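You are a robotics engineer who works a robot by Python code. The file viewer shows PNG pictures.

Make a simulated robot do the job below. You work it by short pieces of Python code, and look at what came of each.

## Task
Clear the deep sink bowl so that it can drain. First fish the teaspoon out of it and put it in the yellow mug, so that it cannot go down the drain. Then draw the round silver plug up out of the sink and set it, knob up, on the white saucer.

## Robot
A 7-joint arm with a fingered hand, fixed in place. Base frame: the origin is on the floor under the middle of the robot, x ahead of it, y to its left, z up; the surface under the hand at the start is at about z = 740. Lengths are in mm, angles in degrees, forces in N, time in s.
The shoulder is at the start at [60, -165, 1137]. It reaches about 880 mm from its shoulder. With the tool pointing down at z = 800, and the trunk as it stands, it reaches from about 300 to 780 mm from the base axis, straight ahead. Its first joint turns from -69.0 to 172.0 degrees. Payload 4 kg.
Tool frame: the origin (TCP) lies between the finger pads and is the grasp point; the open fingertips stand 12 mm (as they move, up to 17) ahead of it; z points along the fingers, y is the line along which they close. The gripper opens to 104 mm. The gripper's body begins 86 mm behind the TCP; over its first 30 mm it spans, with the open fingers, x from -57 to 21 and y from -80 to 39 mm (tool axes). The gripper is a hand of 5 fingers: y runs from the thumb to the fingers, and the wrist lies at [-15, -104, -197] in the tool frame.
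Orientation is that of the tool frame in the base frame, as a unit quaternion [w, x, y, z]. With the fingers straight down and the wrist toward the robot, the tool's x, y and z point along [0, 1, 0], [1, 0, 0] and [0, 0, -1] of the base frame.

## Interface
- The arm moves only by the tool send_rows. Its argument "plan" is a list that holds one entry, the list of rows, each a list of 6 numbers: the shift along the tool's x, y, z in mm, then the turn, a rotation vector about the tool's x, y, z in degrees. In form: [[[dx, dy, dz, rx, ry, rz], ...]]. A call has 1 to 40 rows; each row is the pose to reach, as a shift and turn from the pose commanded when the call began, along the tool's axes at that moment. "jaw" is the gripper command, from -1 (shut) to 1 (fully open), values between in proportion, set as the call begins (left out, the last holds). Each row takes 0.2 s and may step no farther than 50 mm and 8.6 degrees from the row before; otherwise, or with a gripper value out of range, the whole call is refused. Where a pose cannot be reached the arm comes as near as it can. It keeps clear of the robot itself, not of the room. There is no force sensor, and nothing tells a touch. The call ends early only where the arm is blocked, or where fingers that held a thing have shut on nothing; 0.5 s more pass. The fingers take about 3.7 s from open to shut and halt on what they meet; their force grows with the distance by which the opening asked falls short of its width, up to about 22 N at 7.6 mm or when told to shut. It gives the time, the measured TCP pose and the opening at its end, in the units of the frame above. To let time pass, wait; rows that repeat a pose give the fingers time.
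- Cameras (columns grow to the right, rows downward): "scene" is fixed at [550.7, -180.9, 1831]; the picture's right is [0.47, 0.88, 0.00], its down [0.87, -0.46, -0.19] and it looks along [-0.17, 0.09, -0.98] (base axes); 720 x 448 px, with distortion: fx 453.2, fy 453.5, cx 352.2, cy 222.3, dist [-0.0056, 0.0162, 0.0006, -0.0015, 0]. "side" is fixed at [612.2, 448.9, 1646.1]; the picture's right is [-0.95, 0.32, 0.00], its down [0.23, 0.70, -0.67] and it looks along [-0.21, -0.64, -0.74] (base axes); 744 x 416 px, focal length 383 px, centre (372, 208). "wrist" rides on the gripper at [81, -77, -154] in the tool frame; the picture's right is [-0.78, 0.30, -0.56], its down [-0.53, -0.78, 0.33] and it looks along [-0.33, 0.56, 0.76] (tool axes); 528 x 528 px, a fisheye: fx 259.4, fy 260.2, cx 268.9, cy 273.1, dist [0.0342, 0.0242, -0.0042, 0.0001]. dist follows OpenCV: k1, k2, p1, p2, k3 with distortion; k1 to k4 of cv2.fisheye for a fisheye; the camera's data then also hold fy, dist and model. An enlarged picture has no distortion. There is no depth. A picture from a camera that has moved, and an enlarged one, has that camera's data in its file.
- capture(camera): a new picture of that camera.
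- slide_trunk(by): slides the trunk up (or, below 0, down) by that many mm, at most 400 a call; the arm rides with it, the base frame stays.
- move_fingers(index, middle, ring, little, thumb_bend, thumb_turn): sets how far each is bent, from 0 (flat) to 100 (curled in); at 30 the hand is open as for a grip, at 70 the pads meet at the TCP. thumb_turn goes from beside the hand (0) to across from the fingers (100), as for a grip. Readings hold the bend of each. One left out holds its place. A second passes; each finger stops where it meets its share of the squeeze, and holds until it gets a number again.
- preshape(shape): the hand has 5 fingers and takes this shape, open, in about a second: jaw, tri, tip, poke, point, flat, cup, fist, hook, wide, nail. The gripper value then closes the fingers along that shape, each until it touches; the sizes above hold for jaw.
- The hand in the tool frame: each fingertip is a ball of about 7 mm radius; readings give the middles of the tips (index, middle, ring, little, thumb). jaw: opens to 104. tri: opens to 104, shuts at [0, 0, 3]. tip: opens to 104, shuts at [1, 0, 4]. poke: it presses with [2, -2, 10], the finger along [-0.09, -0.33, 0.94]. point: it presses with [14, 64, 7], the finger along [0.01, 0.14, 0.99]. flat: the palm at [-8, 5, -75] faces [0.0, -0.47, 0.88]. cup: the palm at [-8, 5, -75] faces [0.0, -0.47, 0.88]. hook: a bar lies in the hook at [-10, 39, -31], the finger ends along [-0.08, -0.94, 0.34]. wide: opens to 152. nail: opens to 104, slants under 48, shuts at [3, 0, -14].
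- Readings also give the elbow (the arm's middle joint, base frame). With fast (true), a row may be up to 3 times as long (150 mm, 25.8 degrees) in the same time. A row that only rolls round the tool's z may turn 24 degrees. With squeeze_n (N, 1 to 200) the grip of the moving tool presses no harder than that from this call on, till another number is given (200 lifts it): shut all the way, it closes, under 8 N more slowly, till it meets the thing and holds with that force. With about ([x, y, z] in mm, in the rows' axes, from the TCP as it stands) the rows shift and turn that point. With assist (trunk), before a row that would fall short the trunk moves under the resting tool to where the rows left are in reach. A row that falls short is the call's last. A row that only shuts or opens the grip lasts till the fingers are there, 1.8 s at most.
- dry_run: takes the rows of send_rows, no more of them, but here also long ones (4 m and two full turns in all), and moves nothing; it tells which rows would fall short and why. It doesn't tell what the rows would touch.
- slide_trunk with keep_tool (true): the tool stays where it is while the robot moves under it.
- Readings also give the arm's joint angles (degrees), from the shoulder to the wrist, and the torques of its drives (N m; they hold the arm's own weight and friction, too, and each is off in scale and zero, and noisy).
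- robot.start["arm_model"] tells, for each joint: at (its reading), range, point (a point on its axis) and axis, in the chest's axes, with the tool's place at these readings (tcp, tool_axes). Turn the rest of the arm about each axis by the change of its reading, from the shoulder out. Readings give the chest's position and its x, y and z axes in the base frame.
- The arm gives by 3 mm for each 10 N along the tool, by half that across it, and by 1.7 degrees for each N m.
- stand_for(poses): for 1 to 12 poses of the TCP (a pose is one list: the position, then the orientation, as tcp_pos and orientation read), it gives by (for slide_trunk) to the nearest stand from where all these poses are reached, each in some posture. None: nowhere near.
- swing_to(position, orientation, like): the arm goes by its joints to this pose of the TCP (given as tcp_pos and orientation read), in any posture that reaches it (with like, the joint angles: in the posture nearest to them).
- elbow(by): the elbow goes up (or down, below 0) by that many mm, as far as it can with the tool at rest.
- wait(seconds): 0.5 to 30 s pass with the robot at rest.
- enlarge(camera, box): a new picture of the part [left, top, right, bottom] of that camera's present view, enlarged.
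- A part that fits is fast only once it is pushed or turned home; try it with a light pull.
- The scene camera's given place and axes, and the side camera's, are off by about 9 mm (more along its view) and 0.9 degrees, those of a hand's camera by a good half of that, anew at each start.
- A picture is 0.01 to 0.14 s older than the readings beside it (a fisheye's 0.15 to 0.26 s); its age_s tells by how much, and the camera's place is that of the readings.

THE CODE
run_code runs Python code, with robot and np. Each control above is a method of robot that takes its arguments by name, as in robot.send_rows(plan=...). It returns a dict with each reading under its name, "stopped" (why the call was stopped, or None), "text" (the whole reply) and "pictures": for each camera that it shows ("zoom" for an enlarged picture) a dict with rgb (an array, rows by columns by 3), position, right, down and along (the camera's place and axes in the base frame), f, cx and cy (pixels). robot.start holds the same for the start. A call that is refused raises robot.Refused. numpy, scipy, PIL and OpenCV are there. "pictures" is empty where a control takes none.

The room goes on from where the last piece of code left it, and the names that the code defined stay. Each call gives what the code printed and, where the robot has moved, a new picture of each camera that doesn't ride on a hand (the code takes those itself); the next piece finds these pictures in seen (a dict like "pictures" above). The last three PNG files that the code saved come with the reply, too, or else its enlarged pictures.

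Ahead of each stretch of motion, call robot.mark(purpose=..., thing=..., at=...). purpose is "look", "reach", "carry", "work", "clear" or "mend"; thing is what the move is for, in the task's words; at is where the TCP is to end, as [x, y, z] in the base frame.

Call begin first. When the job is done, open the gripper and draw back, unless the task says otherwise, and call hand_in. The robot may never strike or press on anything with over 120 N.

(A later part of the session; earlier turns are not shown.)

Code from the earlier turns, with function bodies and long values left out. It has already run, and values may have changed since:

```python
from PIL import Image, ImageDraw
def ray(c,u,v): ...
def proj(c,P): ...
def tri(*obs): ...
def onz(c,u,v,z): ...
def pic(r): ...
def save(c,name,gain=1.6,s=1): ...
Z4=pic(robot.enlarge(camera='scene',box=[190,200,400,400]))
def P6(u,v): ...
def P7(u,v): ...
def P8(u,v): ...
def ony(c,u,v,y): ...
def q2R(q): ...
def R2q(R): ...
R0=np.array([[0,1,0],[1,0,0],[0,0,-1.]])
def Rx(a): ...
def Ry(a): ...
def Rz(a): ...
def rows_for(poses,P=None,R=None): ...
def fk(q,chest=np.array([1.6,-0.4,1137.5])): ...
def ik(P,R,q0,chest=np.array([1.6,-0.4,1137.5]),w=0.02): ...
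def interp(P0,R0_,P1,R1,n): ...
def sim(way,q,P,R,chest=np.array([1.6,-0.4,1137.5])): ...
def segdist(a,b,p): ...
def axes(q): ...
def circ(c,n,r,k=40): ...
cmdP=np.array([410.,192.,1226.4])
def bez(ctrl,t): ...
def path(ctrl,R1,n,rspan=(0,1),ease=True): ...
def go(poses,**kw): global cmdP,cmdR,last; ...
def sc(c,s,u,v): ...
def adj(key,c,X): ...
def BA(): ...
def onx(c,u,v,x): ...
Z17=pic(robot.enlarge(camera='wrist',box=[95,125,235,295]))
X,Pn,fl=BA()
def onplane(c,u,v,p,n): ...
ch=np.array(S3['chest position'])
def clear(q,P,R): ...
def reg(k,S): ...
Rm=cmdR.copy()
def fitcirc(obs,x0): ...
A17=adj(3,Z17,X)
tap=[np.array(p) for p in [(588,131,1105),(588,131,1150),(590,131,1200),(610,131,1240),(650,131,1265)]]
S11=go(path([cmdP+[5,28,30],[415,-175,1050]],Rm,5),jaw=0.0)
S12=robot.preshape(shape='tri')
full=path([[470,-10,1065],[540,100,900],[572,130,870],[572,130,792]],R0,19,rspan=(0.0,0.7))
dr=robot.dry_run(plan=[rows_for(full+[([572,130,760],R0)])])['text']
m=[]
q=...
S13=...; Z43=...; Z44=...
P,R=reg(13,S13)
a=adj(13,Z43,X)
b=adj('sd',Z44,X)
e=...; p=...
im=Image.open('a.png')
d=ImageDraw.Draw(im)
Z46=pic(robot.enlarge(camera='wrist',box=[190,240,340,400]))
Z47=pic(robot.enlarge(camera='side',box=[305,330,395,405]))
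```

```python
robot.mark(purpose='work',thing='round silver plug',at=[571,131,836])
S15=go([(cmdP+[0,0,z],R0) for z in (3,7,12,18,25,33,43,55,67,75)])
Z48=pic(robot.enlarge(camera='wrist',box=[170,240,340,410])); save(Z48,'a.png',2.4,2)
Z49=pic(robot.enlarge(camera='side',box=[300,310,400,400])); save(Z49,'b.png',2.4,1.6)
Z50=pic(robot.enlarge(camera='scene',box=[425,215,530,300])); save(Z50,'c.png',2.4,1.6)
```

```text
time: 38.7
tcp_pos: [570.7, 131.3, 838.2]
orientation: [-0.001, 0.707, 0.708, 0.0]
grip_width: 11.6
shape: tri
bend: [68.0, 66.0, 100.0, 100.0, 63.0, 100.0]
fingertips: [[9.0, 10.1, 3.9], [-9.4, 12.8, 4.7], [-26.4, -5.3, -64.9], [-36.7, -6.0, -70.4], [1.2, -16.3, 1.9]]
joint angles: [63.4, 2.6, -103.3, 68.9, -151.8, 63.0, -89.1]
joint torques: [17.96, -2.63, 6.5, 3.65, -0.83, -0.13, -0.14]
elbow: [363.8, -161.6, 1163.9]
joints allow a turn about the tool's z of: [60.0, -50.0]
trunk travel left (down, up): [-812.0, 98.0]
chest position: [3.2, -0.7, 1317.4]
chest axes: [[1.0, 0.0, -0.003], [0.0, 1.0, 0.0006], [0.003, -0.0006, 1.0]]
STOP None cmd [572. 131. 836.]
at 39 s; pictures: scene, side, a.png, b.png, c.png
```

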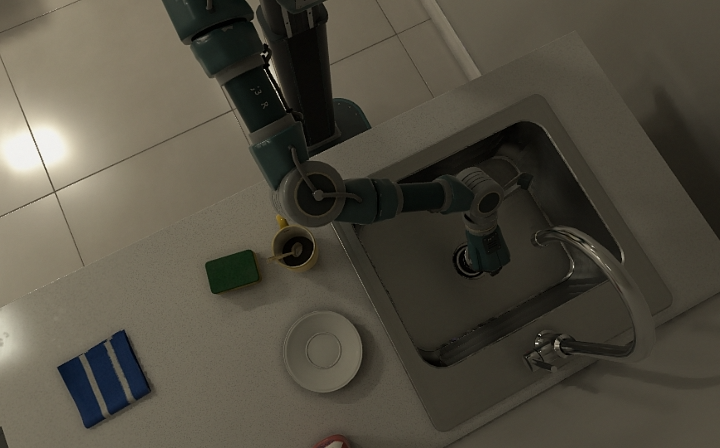

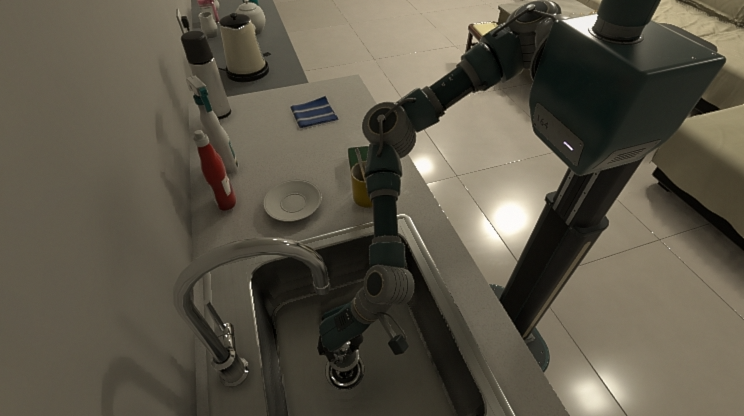

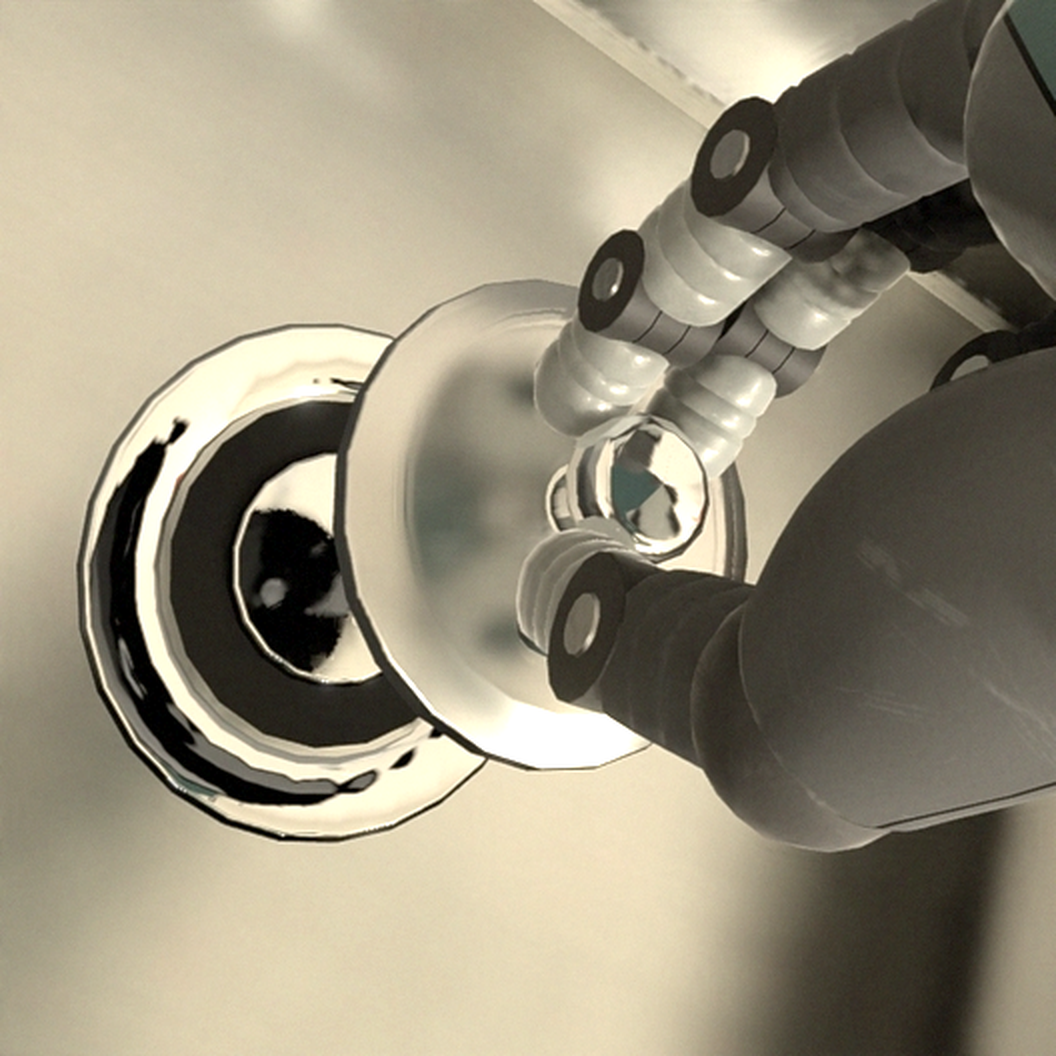

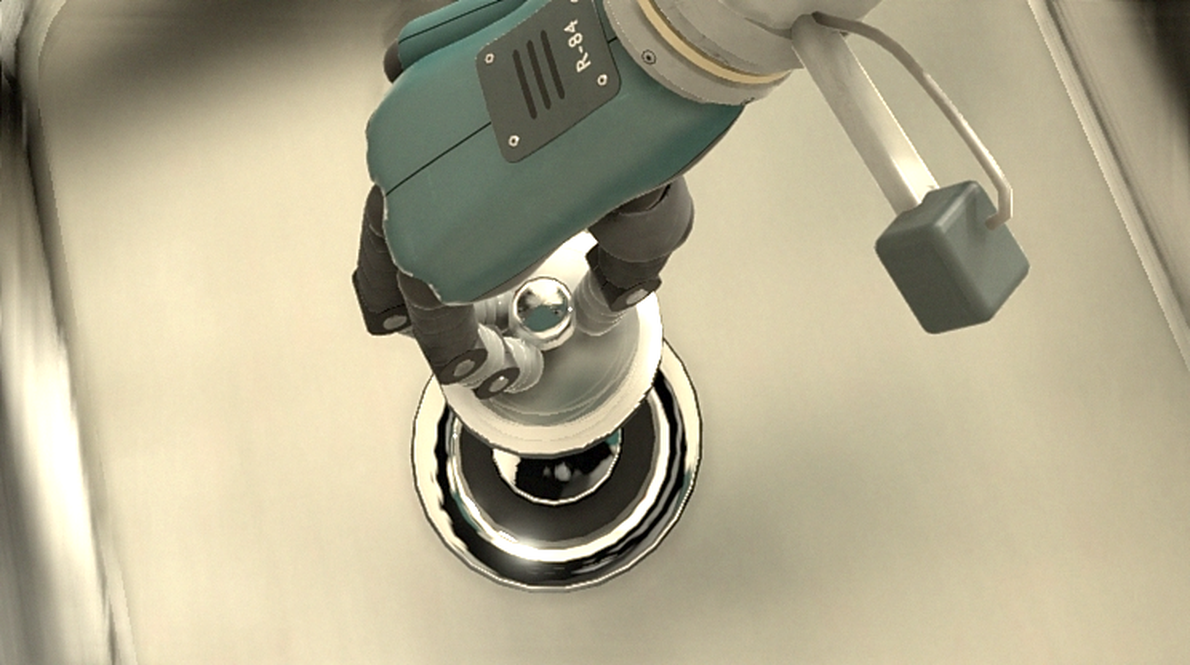

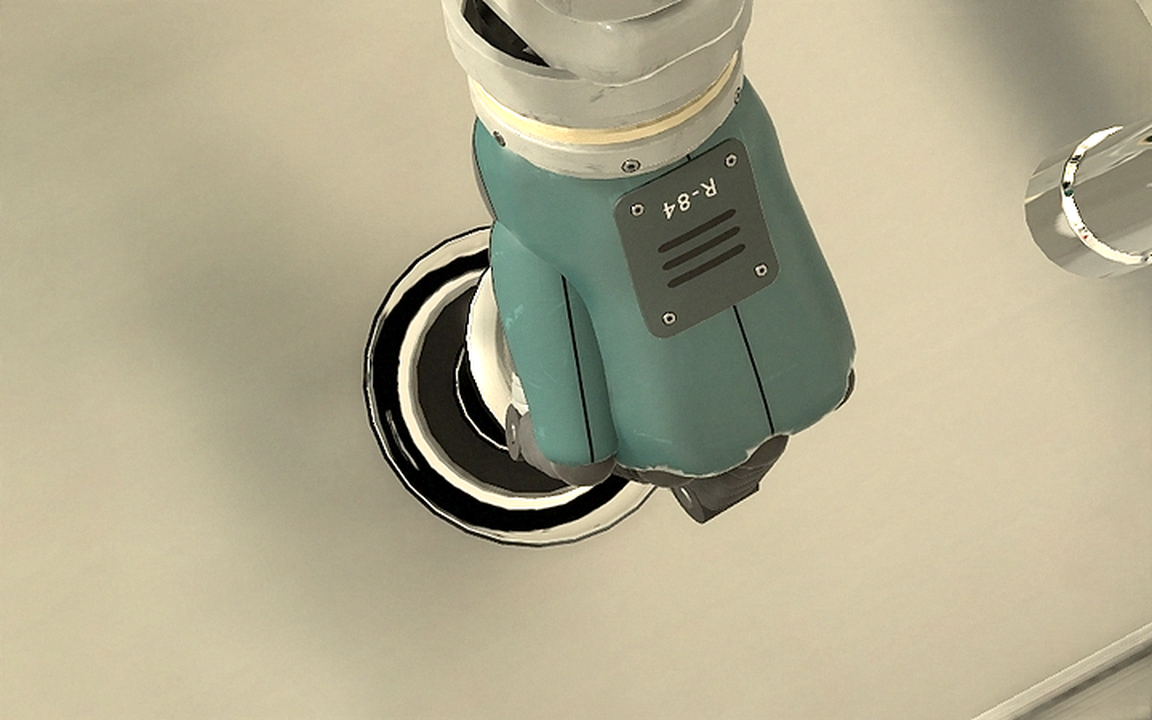

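```python
robot.mark(purpose='carry',thing='round silver plug',at=[589,-259,936])
full=path([[568,80,960],[590,-230,1075],[590.5,-259,962]],R0,17)
dr=robot.dry_run(plan=[rows_for(full+[([590,-259,932],R0)])])['text'];print(dr)
q=np.array(S15['joint angles']);m=[]
for p,r in full:
    q,e=ik(p,r,q,ch);pts=fk(q,ch)[2];kn_=p+r@[0,40,-90];cam=p+r@[81,-77,-154]
    m.append(round(min(min(segdist(pts[3],pts[5],t),segdist(pts[5],kn_,t),np.linalg.norm(cam-t)) for t in tap)));print(p,m[-1])
if 'every row is in reach' in dr and min(m)>80:
    S16=go(full)
    Z51=pic(robot.enlarge(camera='wrist',box=[130,215,350,435])); save(Z51,'a.png',1.6,2)
    Z52=pic(robot.enlarge(camera='side',box=[250,155,340,230])); save(Z52,'b.png',1.8,1.6)
    Z53=pic(robot.enlarge(camera='scene',box=[270,300,380,405])); save(Z53,'c.png',1.8,1.6)
```

```text
every row is in reach
fingertips at the last pose, as now bent (base frame): [[598.0, -250.0, 929.0], [601.0, -268.0, 929.0], [583.0, -285.0, 998.0], [582.0, -296.0, 1003.0], [572.0, -258.0, 930.0]]
[571.7 126.6 845.4] 123
[571.5 118.  859.9] 113
[571.6 104.3 877.7] 102
[572.   85.4 897.2] 96
[572.8  61.6 917.2] 99
[574.   33.7 936.7] 94
[575.5   2.5 955.1] 101
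[577.2 -31.1 971.6] 121
[579.2 -66.2 985.8] 145
[ 581.3 -101.9  997. ] 173
[ 583.4 -137.3 1004.6] 204
[ 585.5 -171.1 1008. ] 235
[ 587.4 -202.  1006.3] 264
[ 588.9 -227.9  998.6] 288
[ 590.  -246.1  985.7] 306
[ 590.4 -255.5  971.8] 315
[ 590.5 -259.   962. ] 318
time: 42.6
tcp_pos: [588.9, -258.3, 962.9]
orientation: [0.0, 0.707, 0.708, 0.0]
grip_width: 11.7
shape: tri
bend: [68.0, 66.0, 100.0, 100.0, 63.0, 100.0]
fingertips: [[9.0, 10.1, 3.9], [-9.0, 11.8, 3.4], [-25.6, -4.7, -66.2], [-36.5, -6.2, -71.2], [1.2, -16.3, 1.9]]
joint angles: [76.8, 60.3, -99.1, 98.5, -133.0, 45.9, -121.6]
joint torques: [15.0, 1.91, 7.88, 2.59, -0.66, -0.56, -0.16]
elbow: [240.8, -450.6, 1273.6]
joints allow a turn about the tool's z of: [330.0, -20.0]
trunk travel left (down, up): [-812.0, 98.0]
chest position: [3.2, -3.0, 1317.6]
chest axes: [[1.0, 0.0, -0.0025], [0.0, 1.0, 0.0033], [0.0025, -0.0033, 1.0]]
STOP None cmd [ 590.5 -259.   962. ]
at 43 s; pictures: scene, side, a.png, b.png, c.png
```

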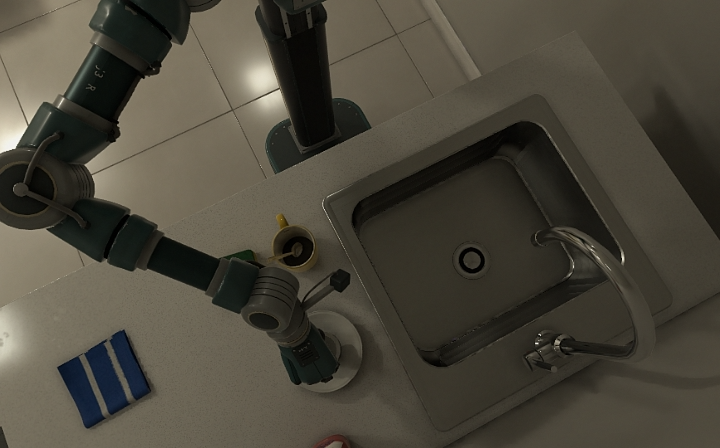

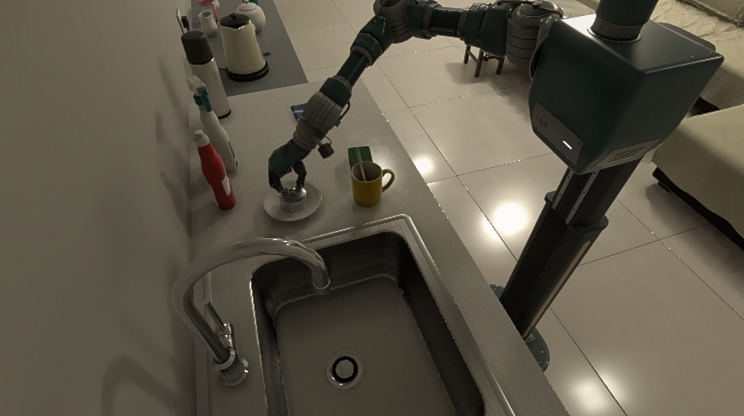

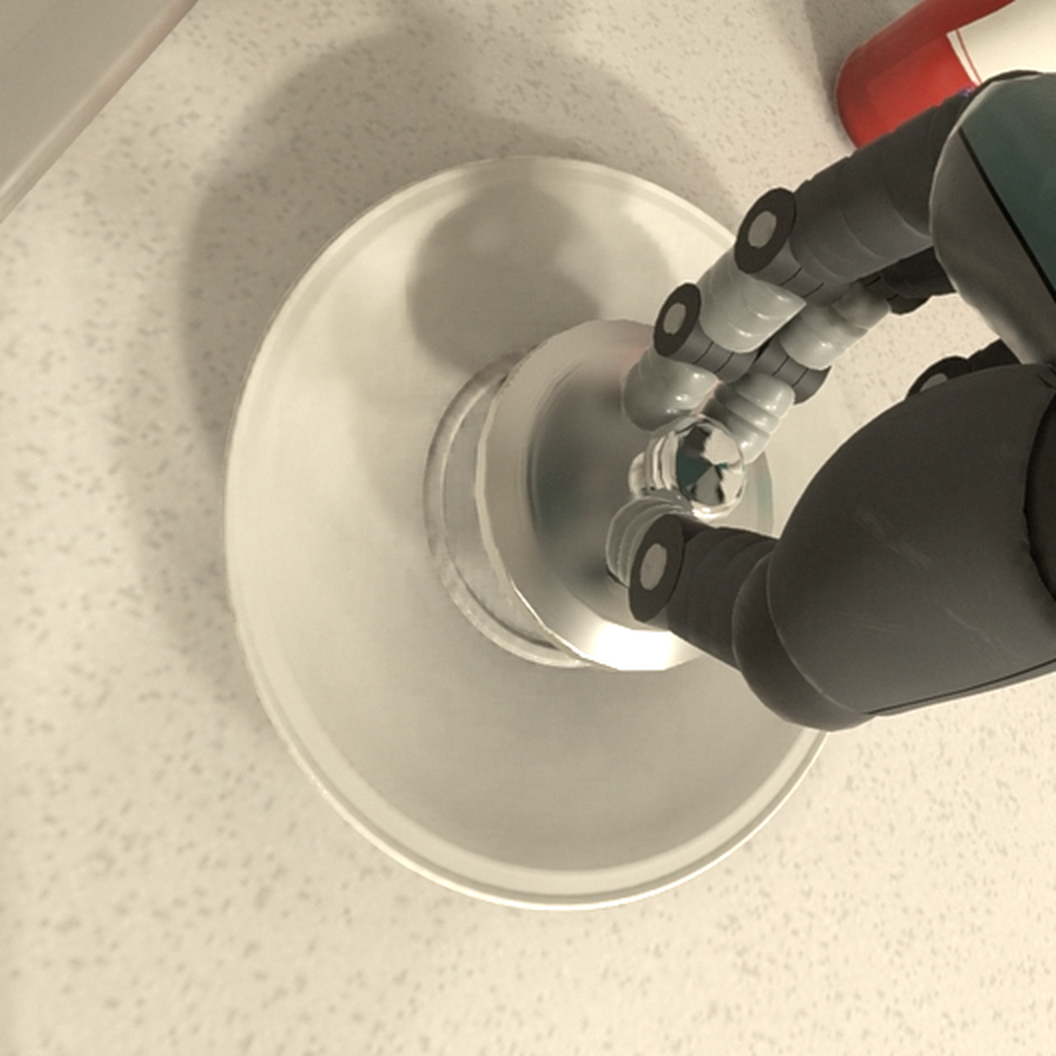

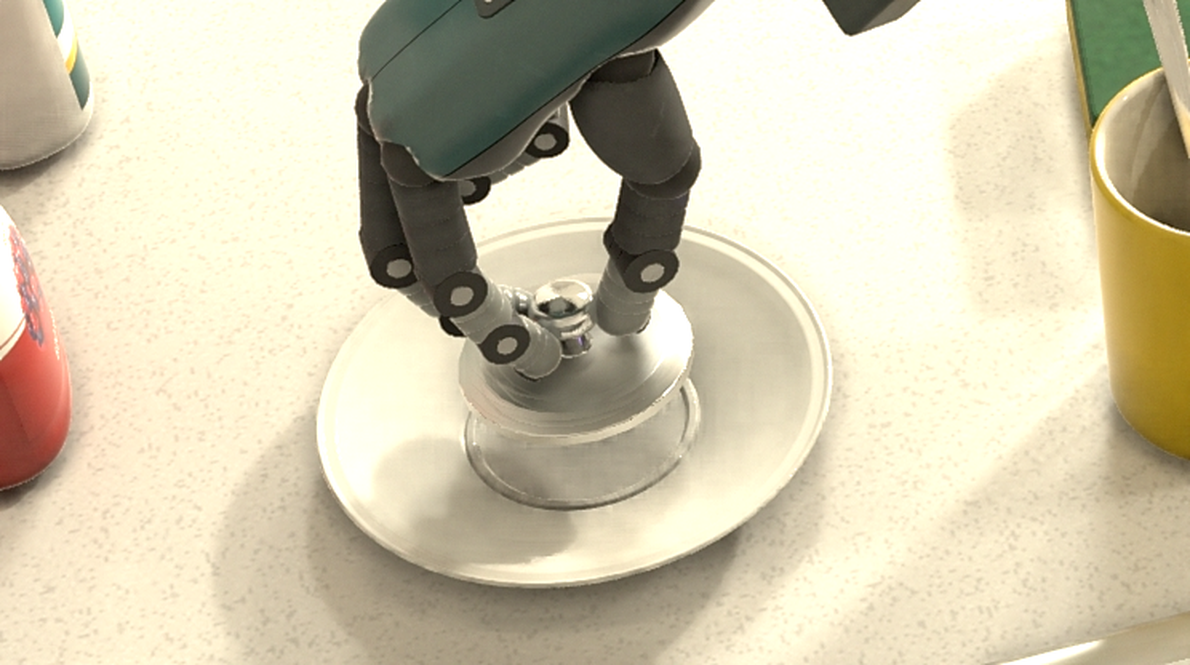

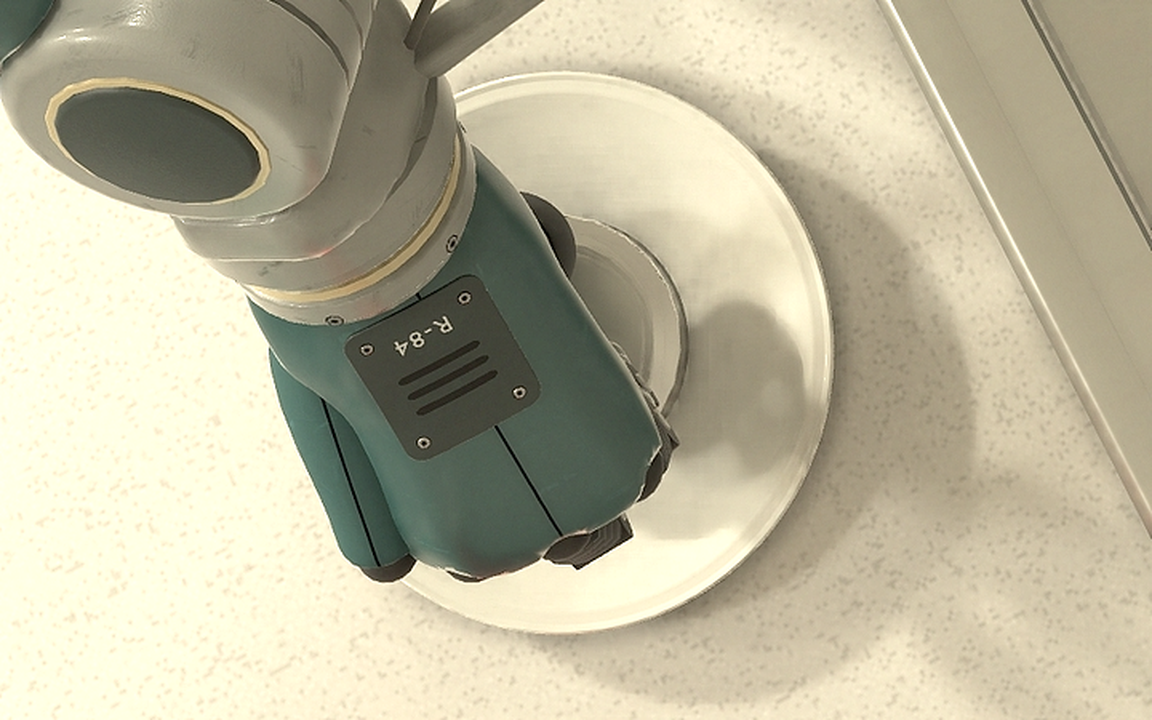

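```python
P,R=reg(16,S16)
a=adj(16,Z51,X);b=adj('sd',Z52,X);c=adj('sc',Z53,X)
ringw=[sc(a,2,*u) for u in [(424,490),(440,420),(480,372),(440,570),(490,637),(560,667)]]
rings=[sc(b,1.6,*u) for u in [(461,440),(490,488),(560,509),(640,494),(690,455),(702,410)]]
print('ring',fitcirc(ringw+rings+[(adj('sc',Z4,X),*u) for u in [(383,338),(464,338),(423,297),(424,379.5)]],[589,-261,913,33]))
print('rim',fitcirc([sc(a,2,*u) for u in [(223,510),(280,305),(530,155),(310,780),(560,910),(780,805)]]+[sc(b,1.6,*u) for u in [(317,425),(540,588),(833,375),(590,217),(740,522)]]+[sc(c,1.6,*u) for u in [(560,70),(834,350),(560,633),(760,545),(750,155)]],[589,-261,925,75]))
print('plug lower edge',fitcirc([sc(a,2,*u) for u in [(475,485),(490,400),(500,580),(548,642),(620,671)]]+[sc(b,1.6,*u) for u in [(460,392),(495,431),(555,445),(620,433),(675,395),(694,350)]]+[sc(c,1.6,*u) for u in [(600,225),(660,268),(688,340),(675,400)]],[589,-261,940,34]))
print('knob',tri(sc(a,2,708,467),sc(b,1.6,563,297)),P)
```

```text
ring (array([ 588.8, -259.9,  914.4,   34.5]), np.float64(1.6))
rim (array([ 588.8, -259.5,  928.4,   74.4]), np.float64(1.4))
plug lower edge (array([ 586.9, -258.7,  942.5,   33.8]), np.float64(0.9))
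knob (array([ 586. , -258.8,  967.7]), [0.5, 0.5]) [ 589.1 -258.4  962.9]
at 43 s; pictures: none, as the robot has not moved
```

```python
T=cmdP+[1.8,-1,-28.3]
S17=go([(cmdP+(T-cmdP)*s,R0) for s in (0.2,0.48,0.72,0.87,0.95,1)])
Z54=pic(robot.enlarge(camera='wrist',box=[130,215,350,435])); save(Z54,'a.png',1.6,2)
Z55=pic(robot.enlarge(camera='side',box=[250,155,340,230])); save(Z55,'b.png',1.8,1.6)
```

```text
time: 44.2
tcp_pos: [590.8, -260.5, 937.5]
orientation: [-0.001, 0.706, 0.708, 0.001]
grip_width: 10.9
shape: tri
bend: [68.0, 66.0, 100.0, 100.0, 63.0, 100.0]
fingertips: [[9.2, 8.9, 4.6], [-8.1, 12.0, 4.2], [-24.8, -3.8, -65.9], [-36.5, -6.2, -71.2], [1.2, -16.3, 1.9]]
joint angles: [73.8, 58.7, -99.4, 95.4, -135.6, 43.0, -120.2]
joint torques: [12.49, 1.96, 5.71, 2.14, -0.35, -0.38, -0.18]
elbow: [243.2, -442.3, 1258.9]
joints allow a turn about the tool's z of: [170.0, -20.0]
trunk travel left (down, up): [-812.0, 98.0]
chest position: [3.1, -3.5, 1316.6]
chest axes: [[1.0, -0.0001, -0.0017], [0.0001, 1.0, 0.003], [0.0017, -0.003, 1.0]]
STOP None cmd [ 592.3 -260.   933.7]
at 44 s; pictures: scene, side, a.png, b.png
```

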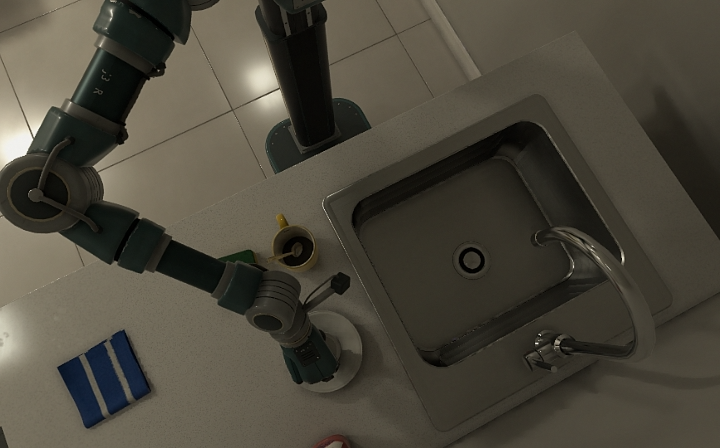

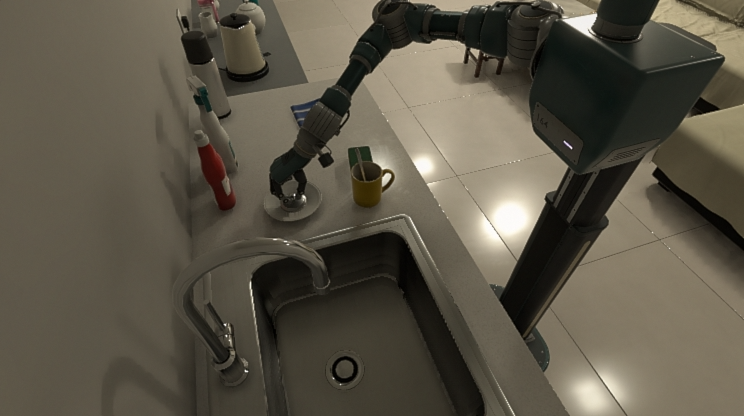

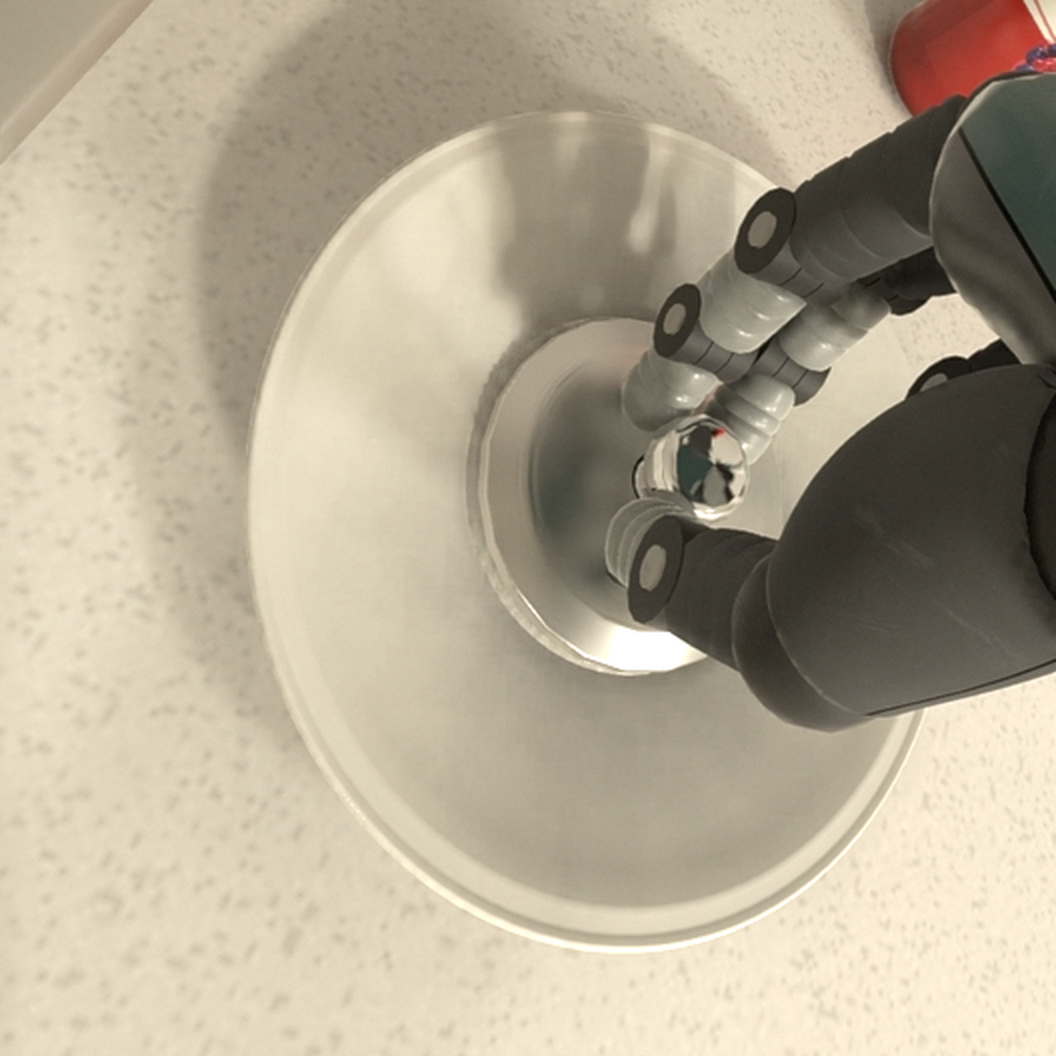

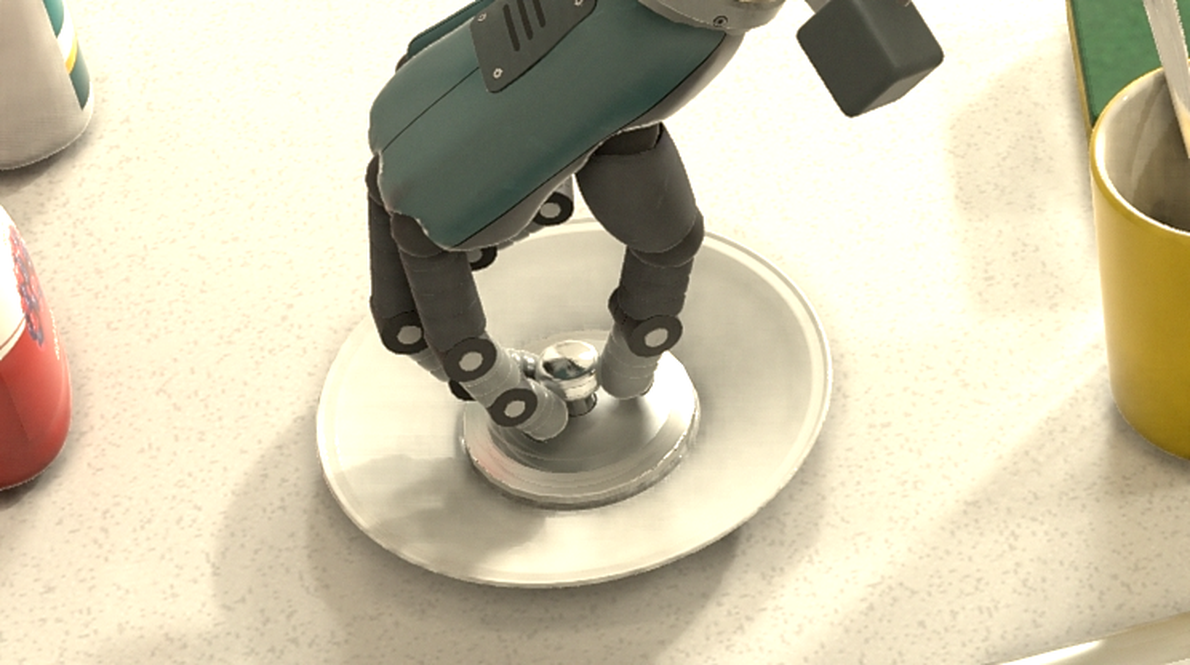

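```python
robot.mark(purpose='clear',thing='round silver plug',at=[565,-290,1090])
S18=go([(cmdP+[0,0,2.5],R0)],jaw=-1+2*46/104)
if S18['grip_width']>35:
    S19=go(path([cmdP+[0,0,80],[565,-290,1090]],R0,9),jaw=1)
Z56=pic(robot.enlarge(camera='side',box=[250,130,410,235])); save(Z56,'a.png',1.6,1.6)
Z57=pic(robot.enlarge(camera='scene',box=[240,130,640,410])); save(Z57,'b.png',1.8,1.6)
Z58=pic(robot.capture(camera='wrist')); save(Z58,'c.png',1.6,2)
```

```text
time: 45.0
tcp_pos: [590.8, -260.7, 937.5]
orientation: [-0.001, 0.706, 0.708, 0.0]
grip_width: 18.3
shape: tri
bend: [64.0, 63.0, 100.0, 100.0, 61.0, 100.0]
fingertips: [[9.5, 14.4, 4.5], [-8.3, 16.4, 4.0], [-24.6, -3.9, -65.1], [-36.5, -6.2, -71.2], [0.9, -19.9, 3.0]]
joint angles: [73.9, 58.8, -99.4, 95.6, -135.5, 43.2, -120.2]
joint torques: [14.23, 2.52, 7.63, 2.88, -0.67, -0.52, -0.08]
elbow: [243.2, -442.3, 1258.9]
joints allow a turn about the tool's z of: [170.0, -20.0]
trunk travel left (down, up): [-812.0, 98.0]
chest position: [4.0, -4.0, 1317.1]
chest axes: [[1.0, 0.0, -0.0025], [0.0, 1.0, 0.0033], [0.0025, -0.0033, 1.0]]
STOP None cmd [ 592.3 -260.   936.2]
at 45 s; pictures: scene, side, a.png, b.png, c.png
```

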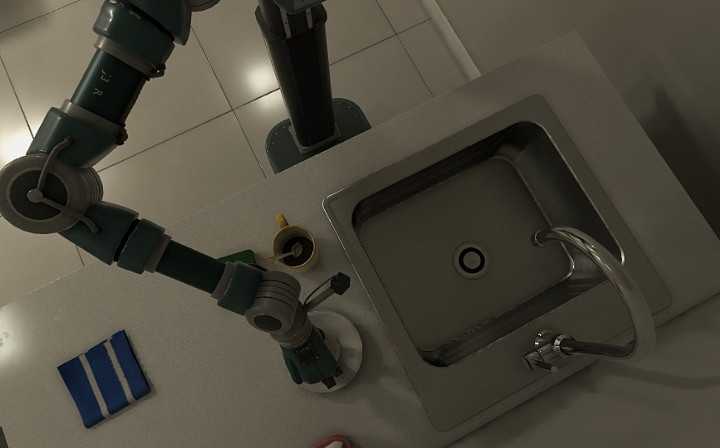

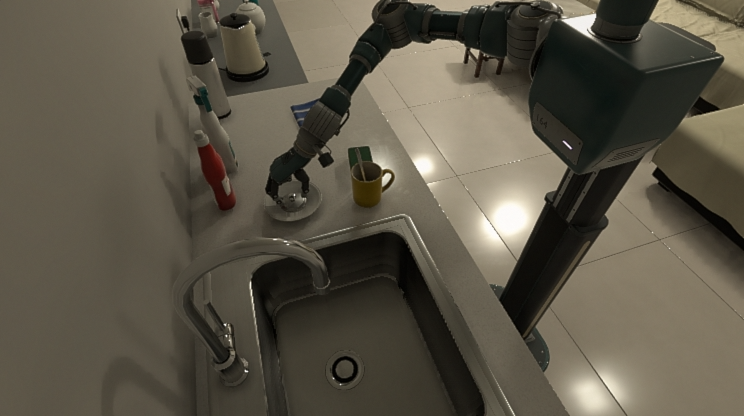

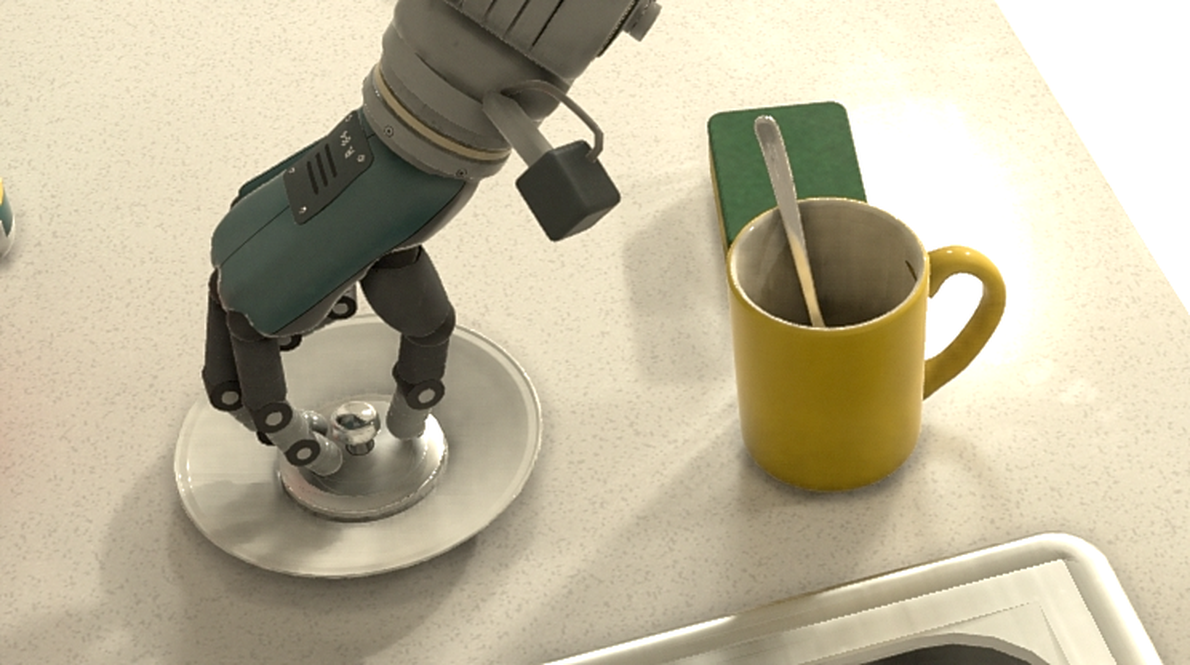

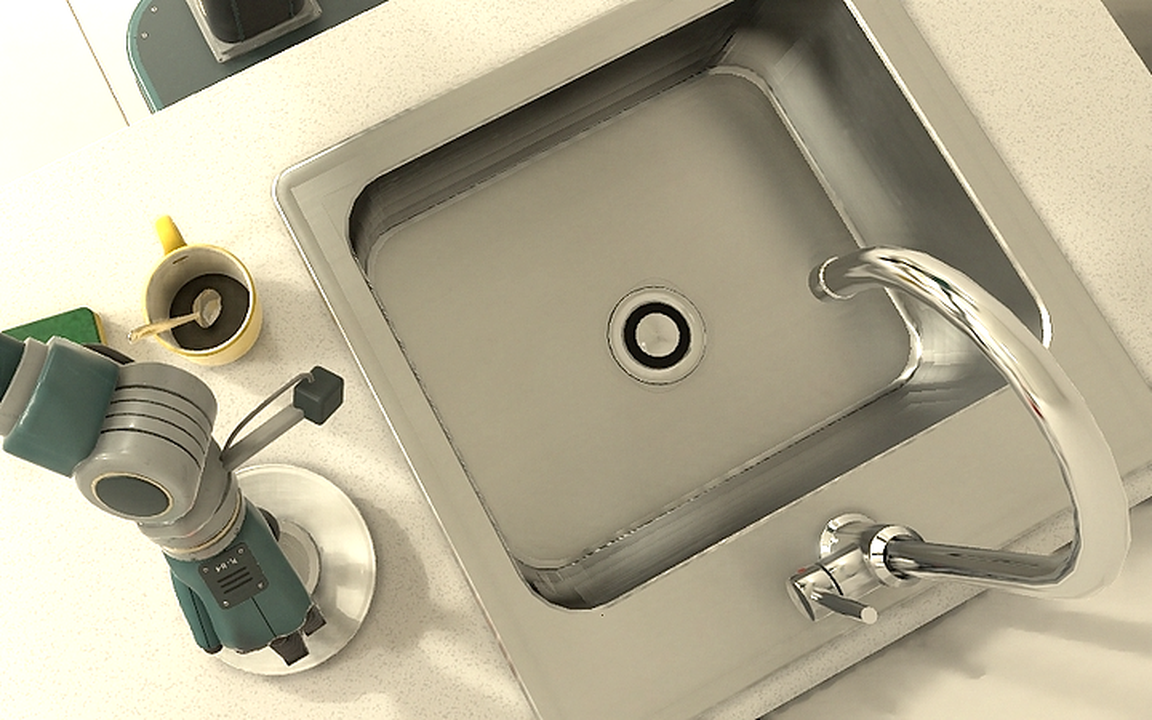

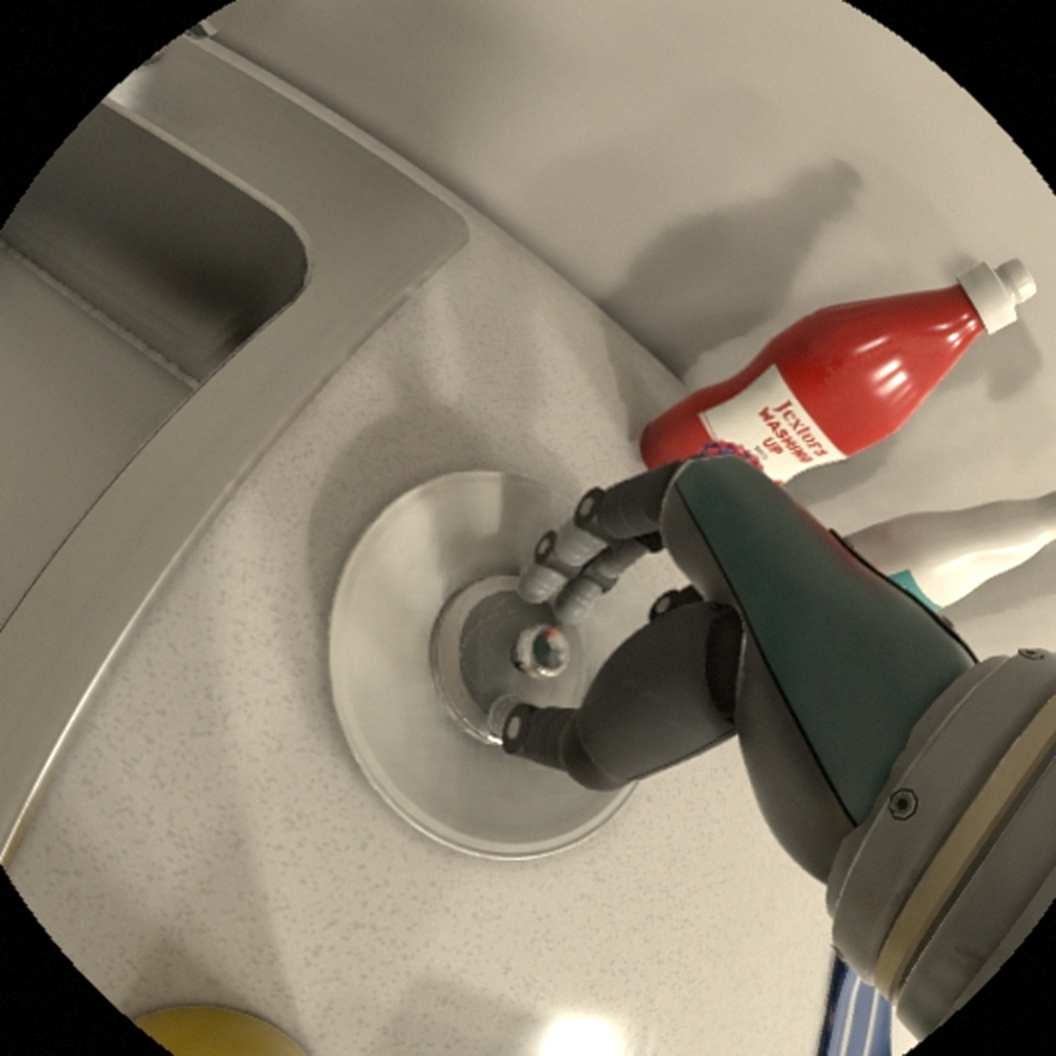

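```python
S19=go(path([cmdP+[0,0,80],[565,-290,1090]],R0,9),jaw=1)
Z56=pic(robot.enlarge(camera='side',box=[250,130,410,235])); save(Z56,'a.png',1.6,1.6)
Z57=pic(robot.enlarge(camera='scene',box=[240,130,640,410])); save(Z57,'b.png',1.8,1.6)
Z58=pic(robot.capture(camera='wrist')); save(Z58,'c.png',1.6,2)
```

```text
time: 47.9
tcp_pos: [563.7, -291.1, 1091.7]
orientation: [-0.001, 0.706, 0.708, 0.0]
grip_width: 97.5
shape: tri
bend: [31.0, 30.0, 95.0, 96.0, 34.0, 97.0]
fingertips: [[9.0, 57.5, 3.8], [-8.3, 59.1, 4.2], [-24.8, -7.8, -56.1], [-36.2, -8.1, -61.5], [-0.2, -59.8, 1.4]]
joint angles: [89.5, 70.8, -94.2, 108.2, -117.5, 57.5, -134.1]
joint torques: [11.7, 0.01, 7.9, 1.86, -0.62, -0.72, -0.14]
elbow: [190.2, -478.2, 1313.8]
joints allow a turn about the tool's z of: [330.0, -20.0]
trunk travel left (down, up): [-812.0, 98.0]
chest position: [3.7, -4.2, 1317.7]
chest axes: [[1.0, 0.0, -0.0022], [0.0, 1.0, 0.0035], [0.0022, -0.0035, 1.0]]
STOP None cmd [ 565. -290. 1090.]
at 49 s; pictures: scene, side, a.png, b.png, c.png
```

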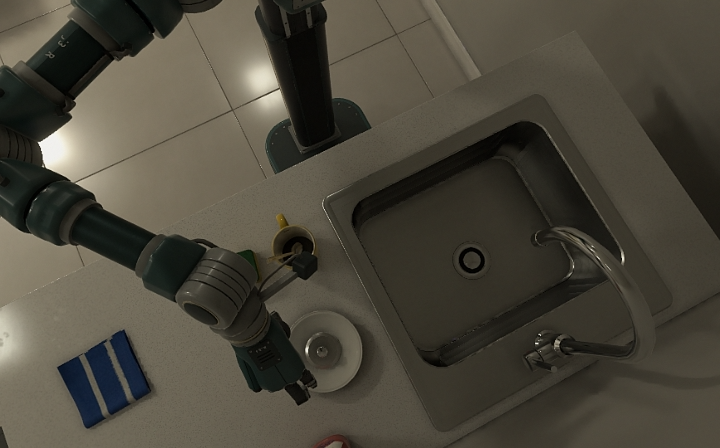

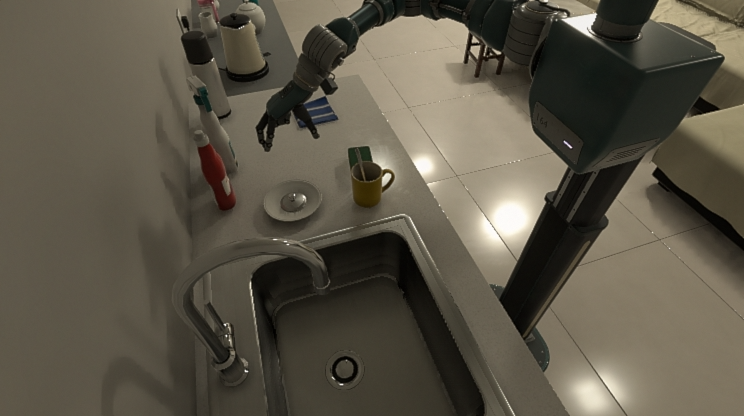

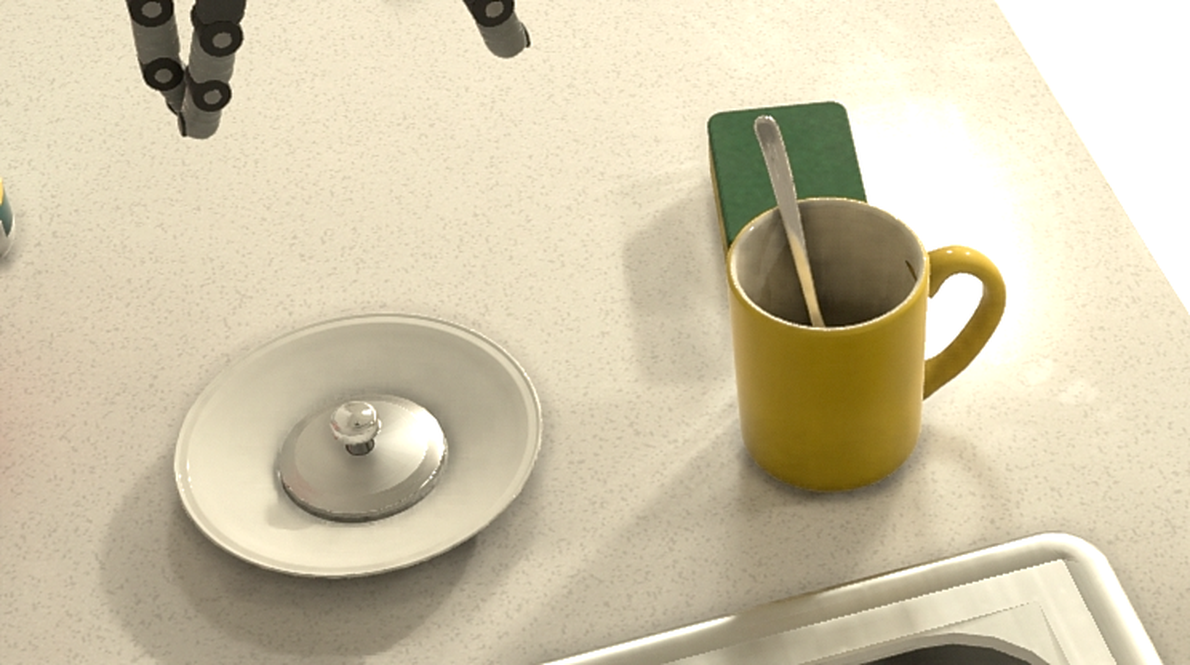

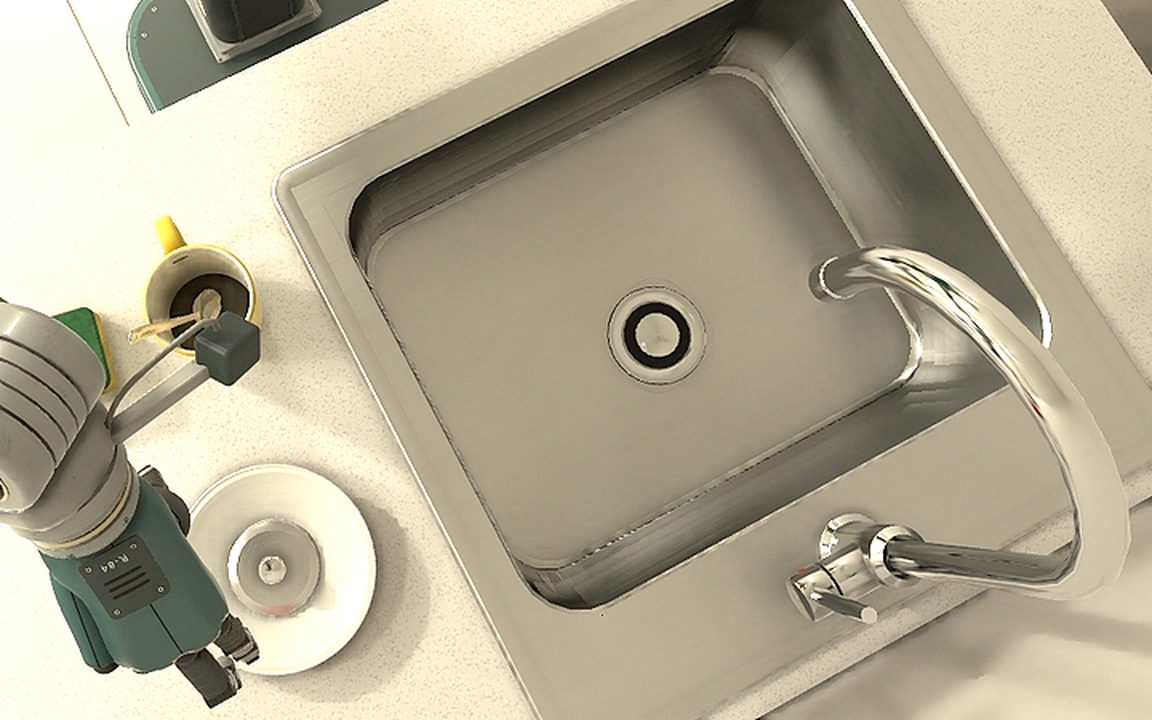

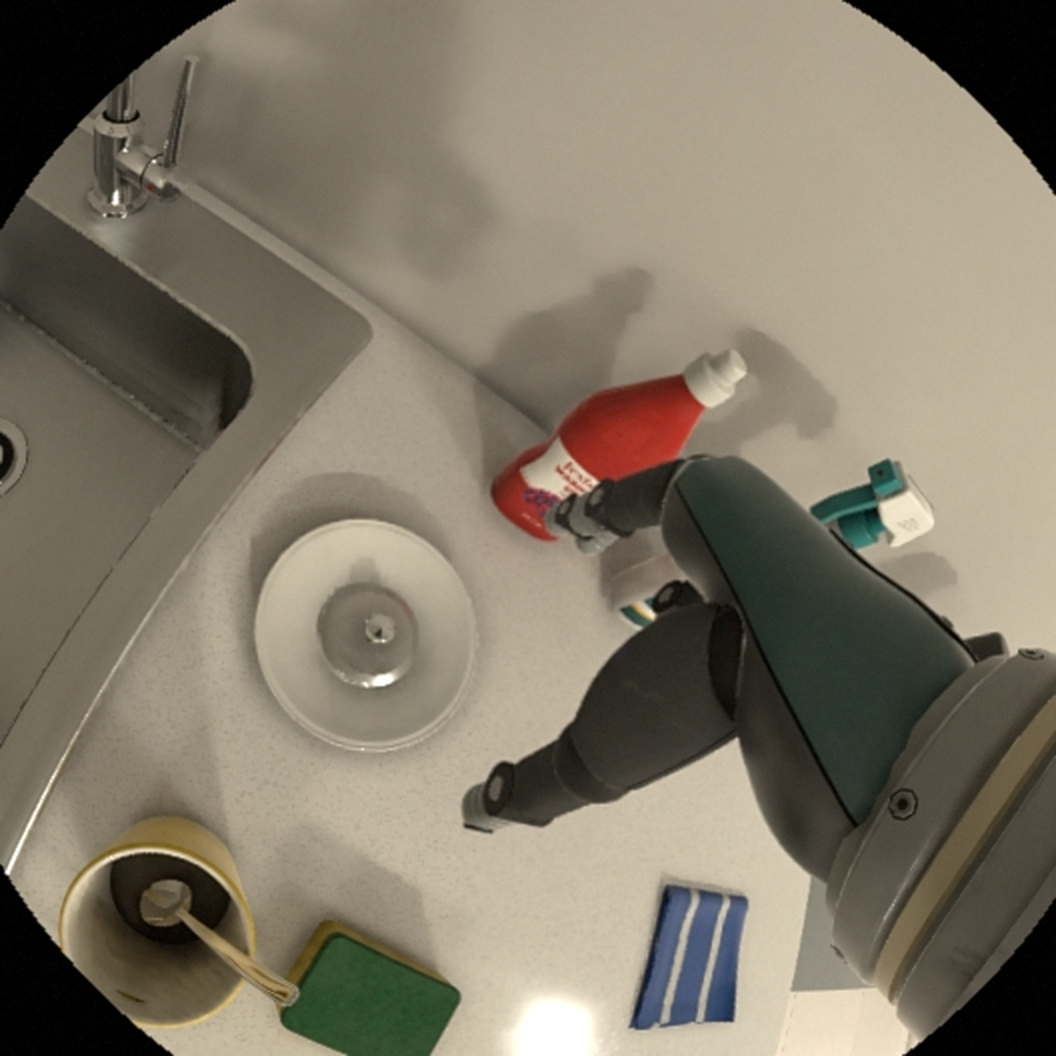

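Request:
hand_in()

```text
Handed in.
```

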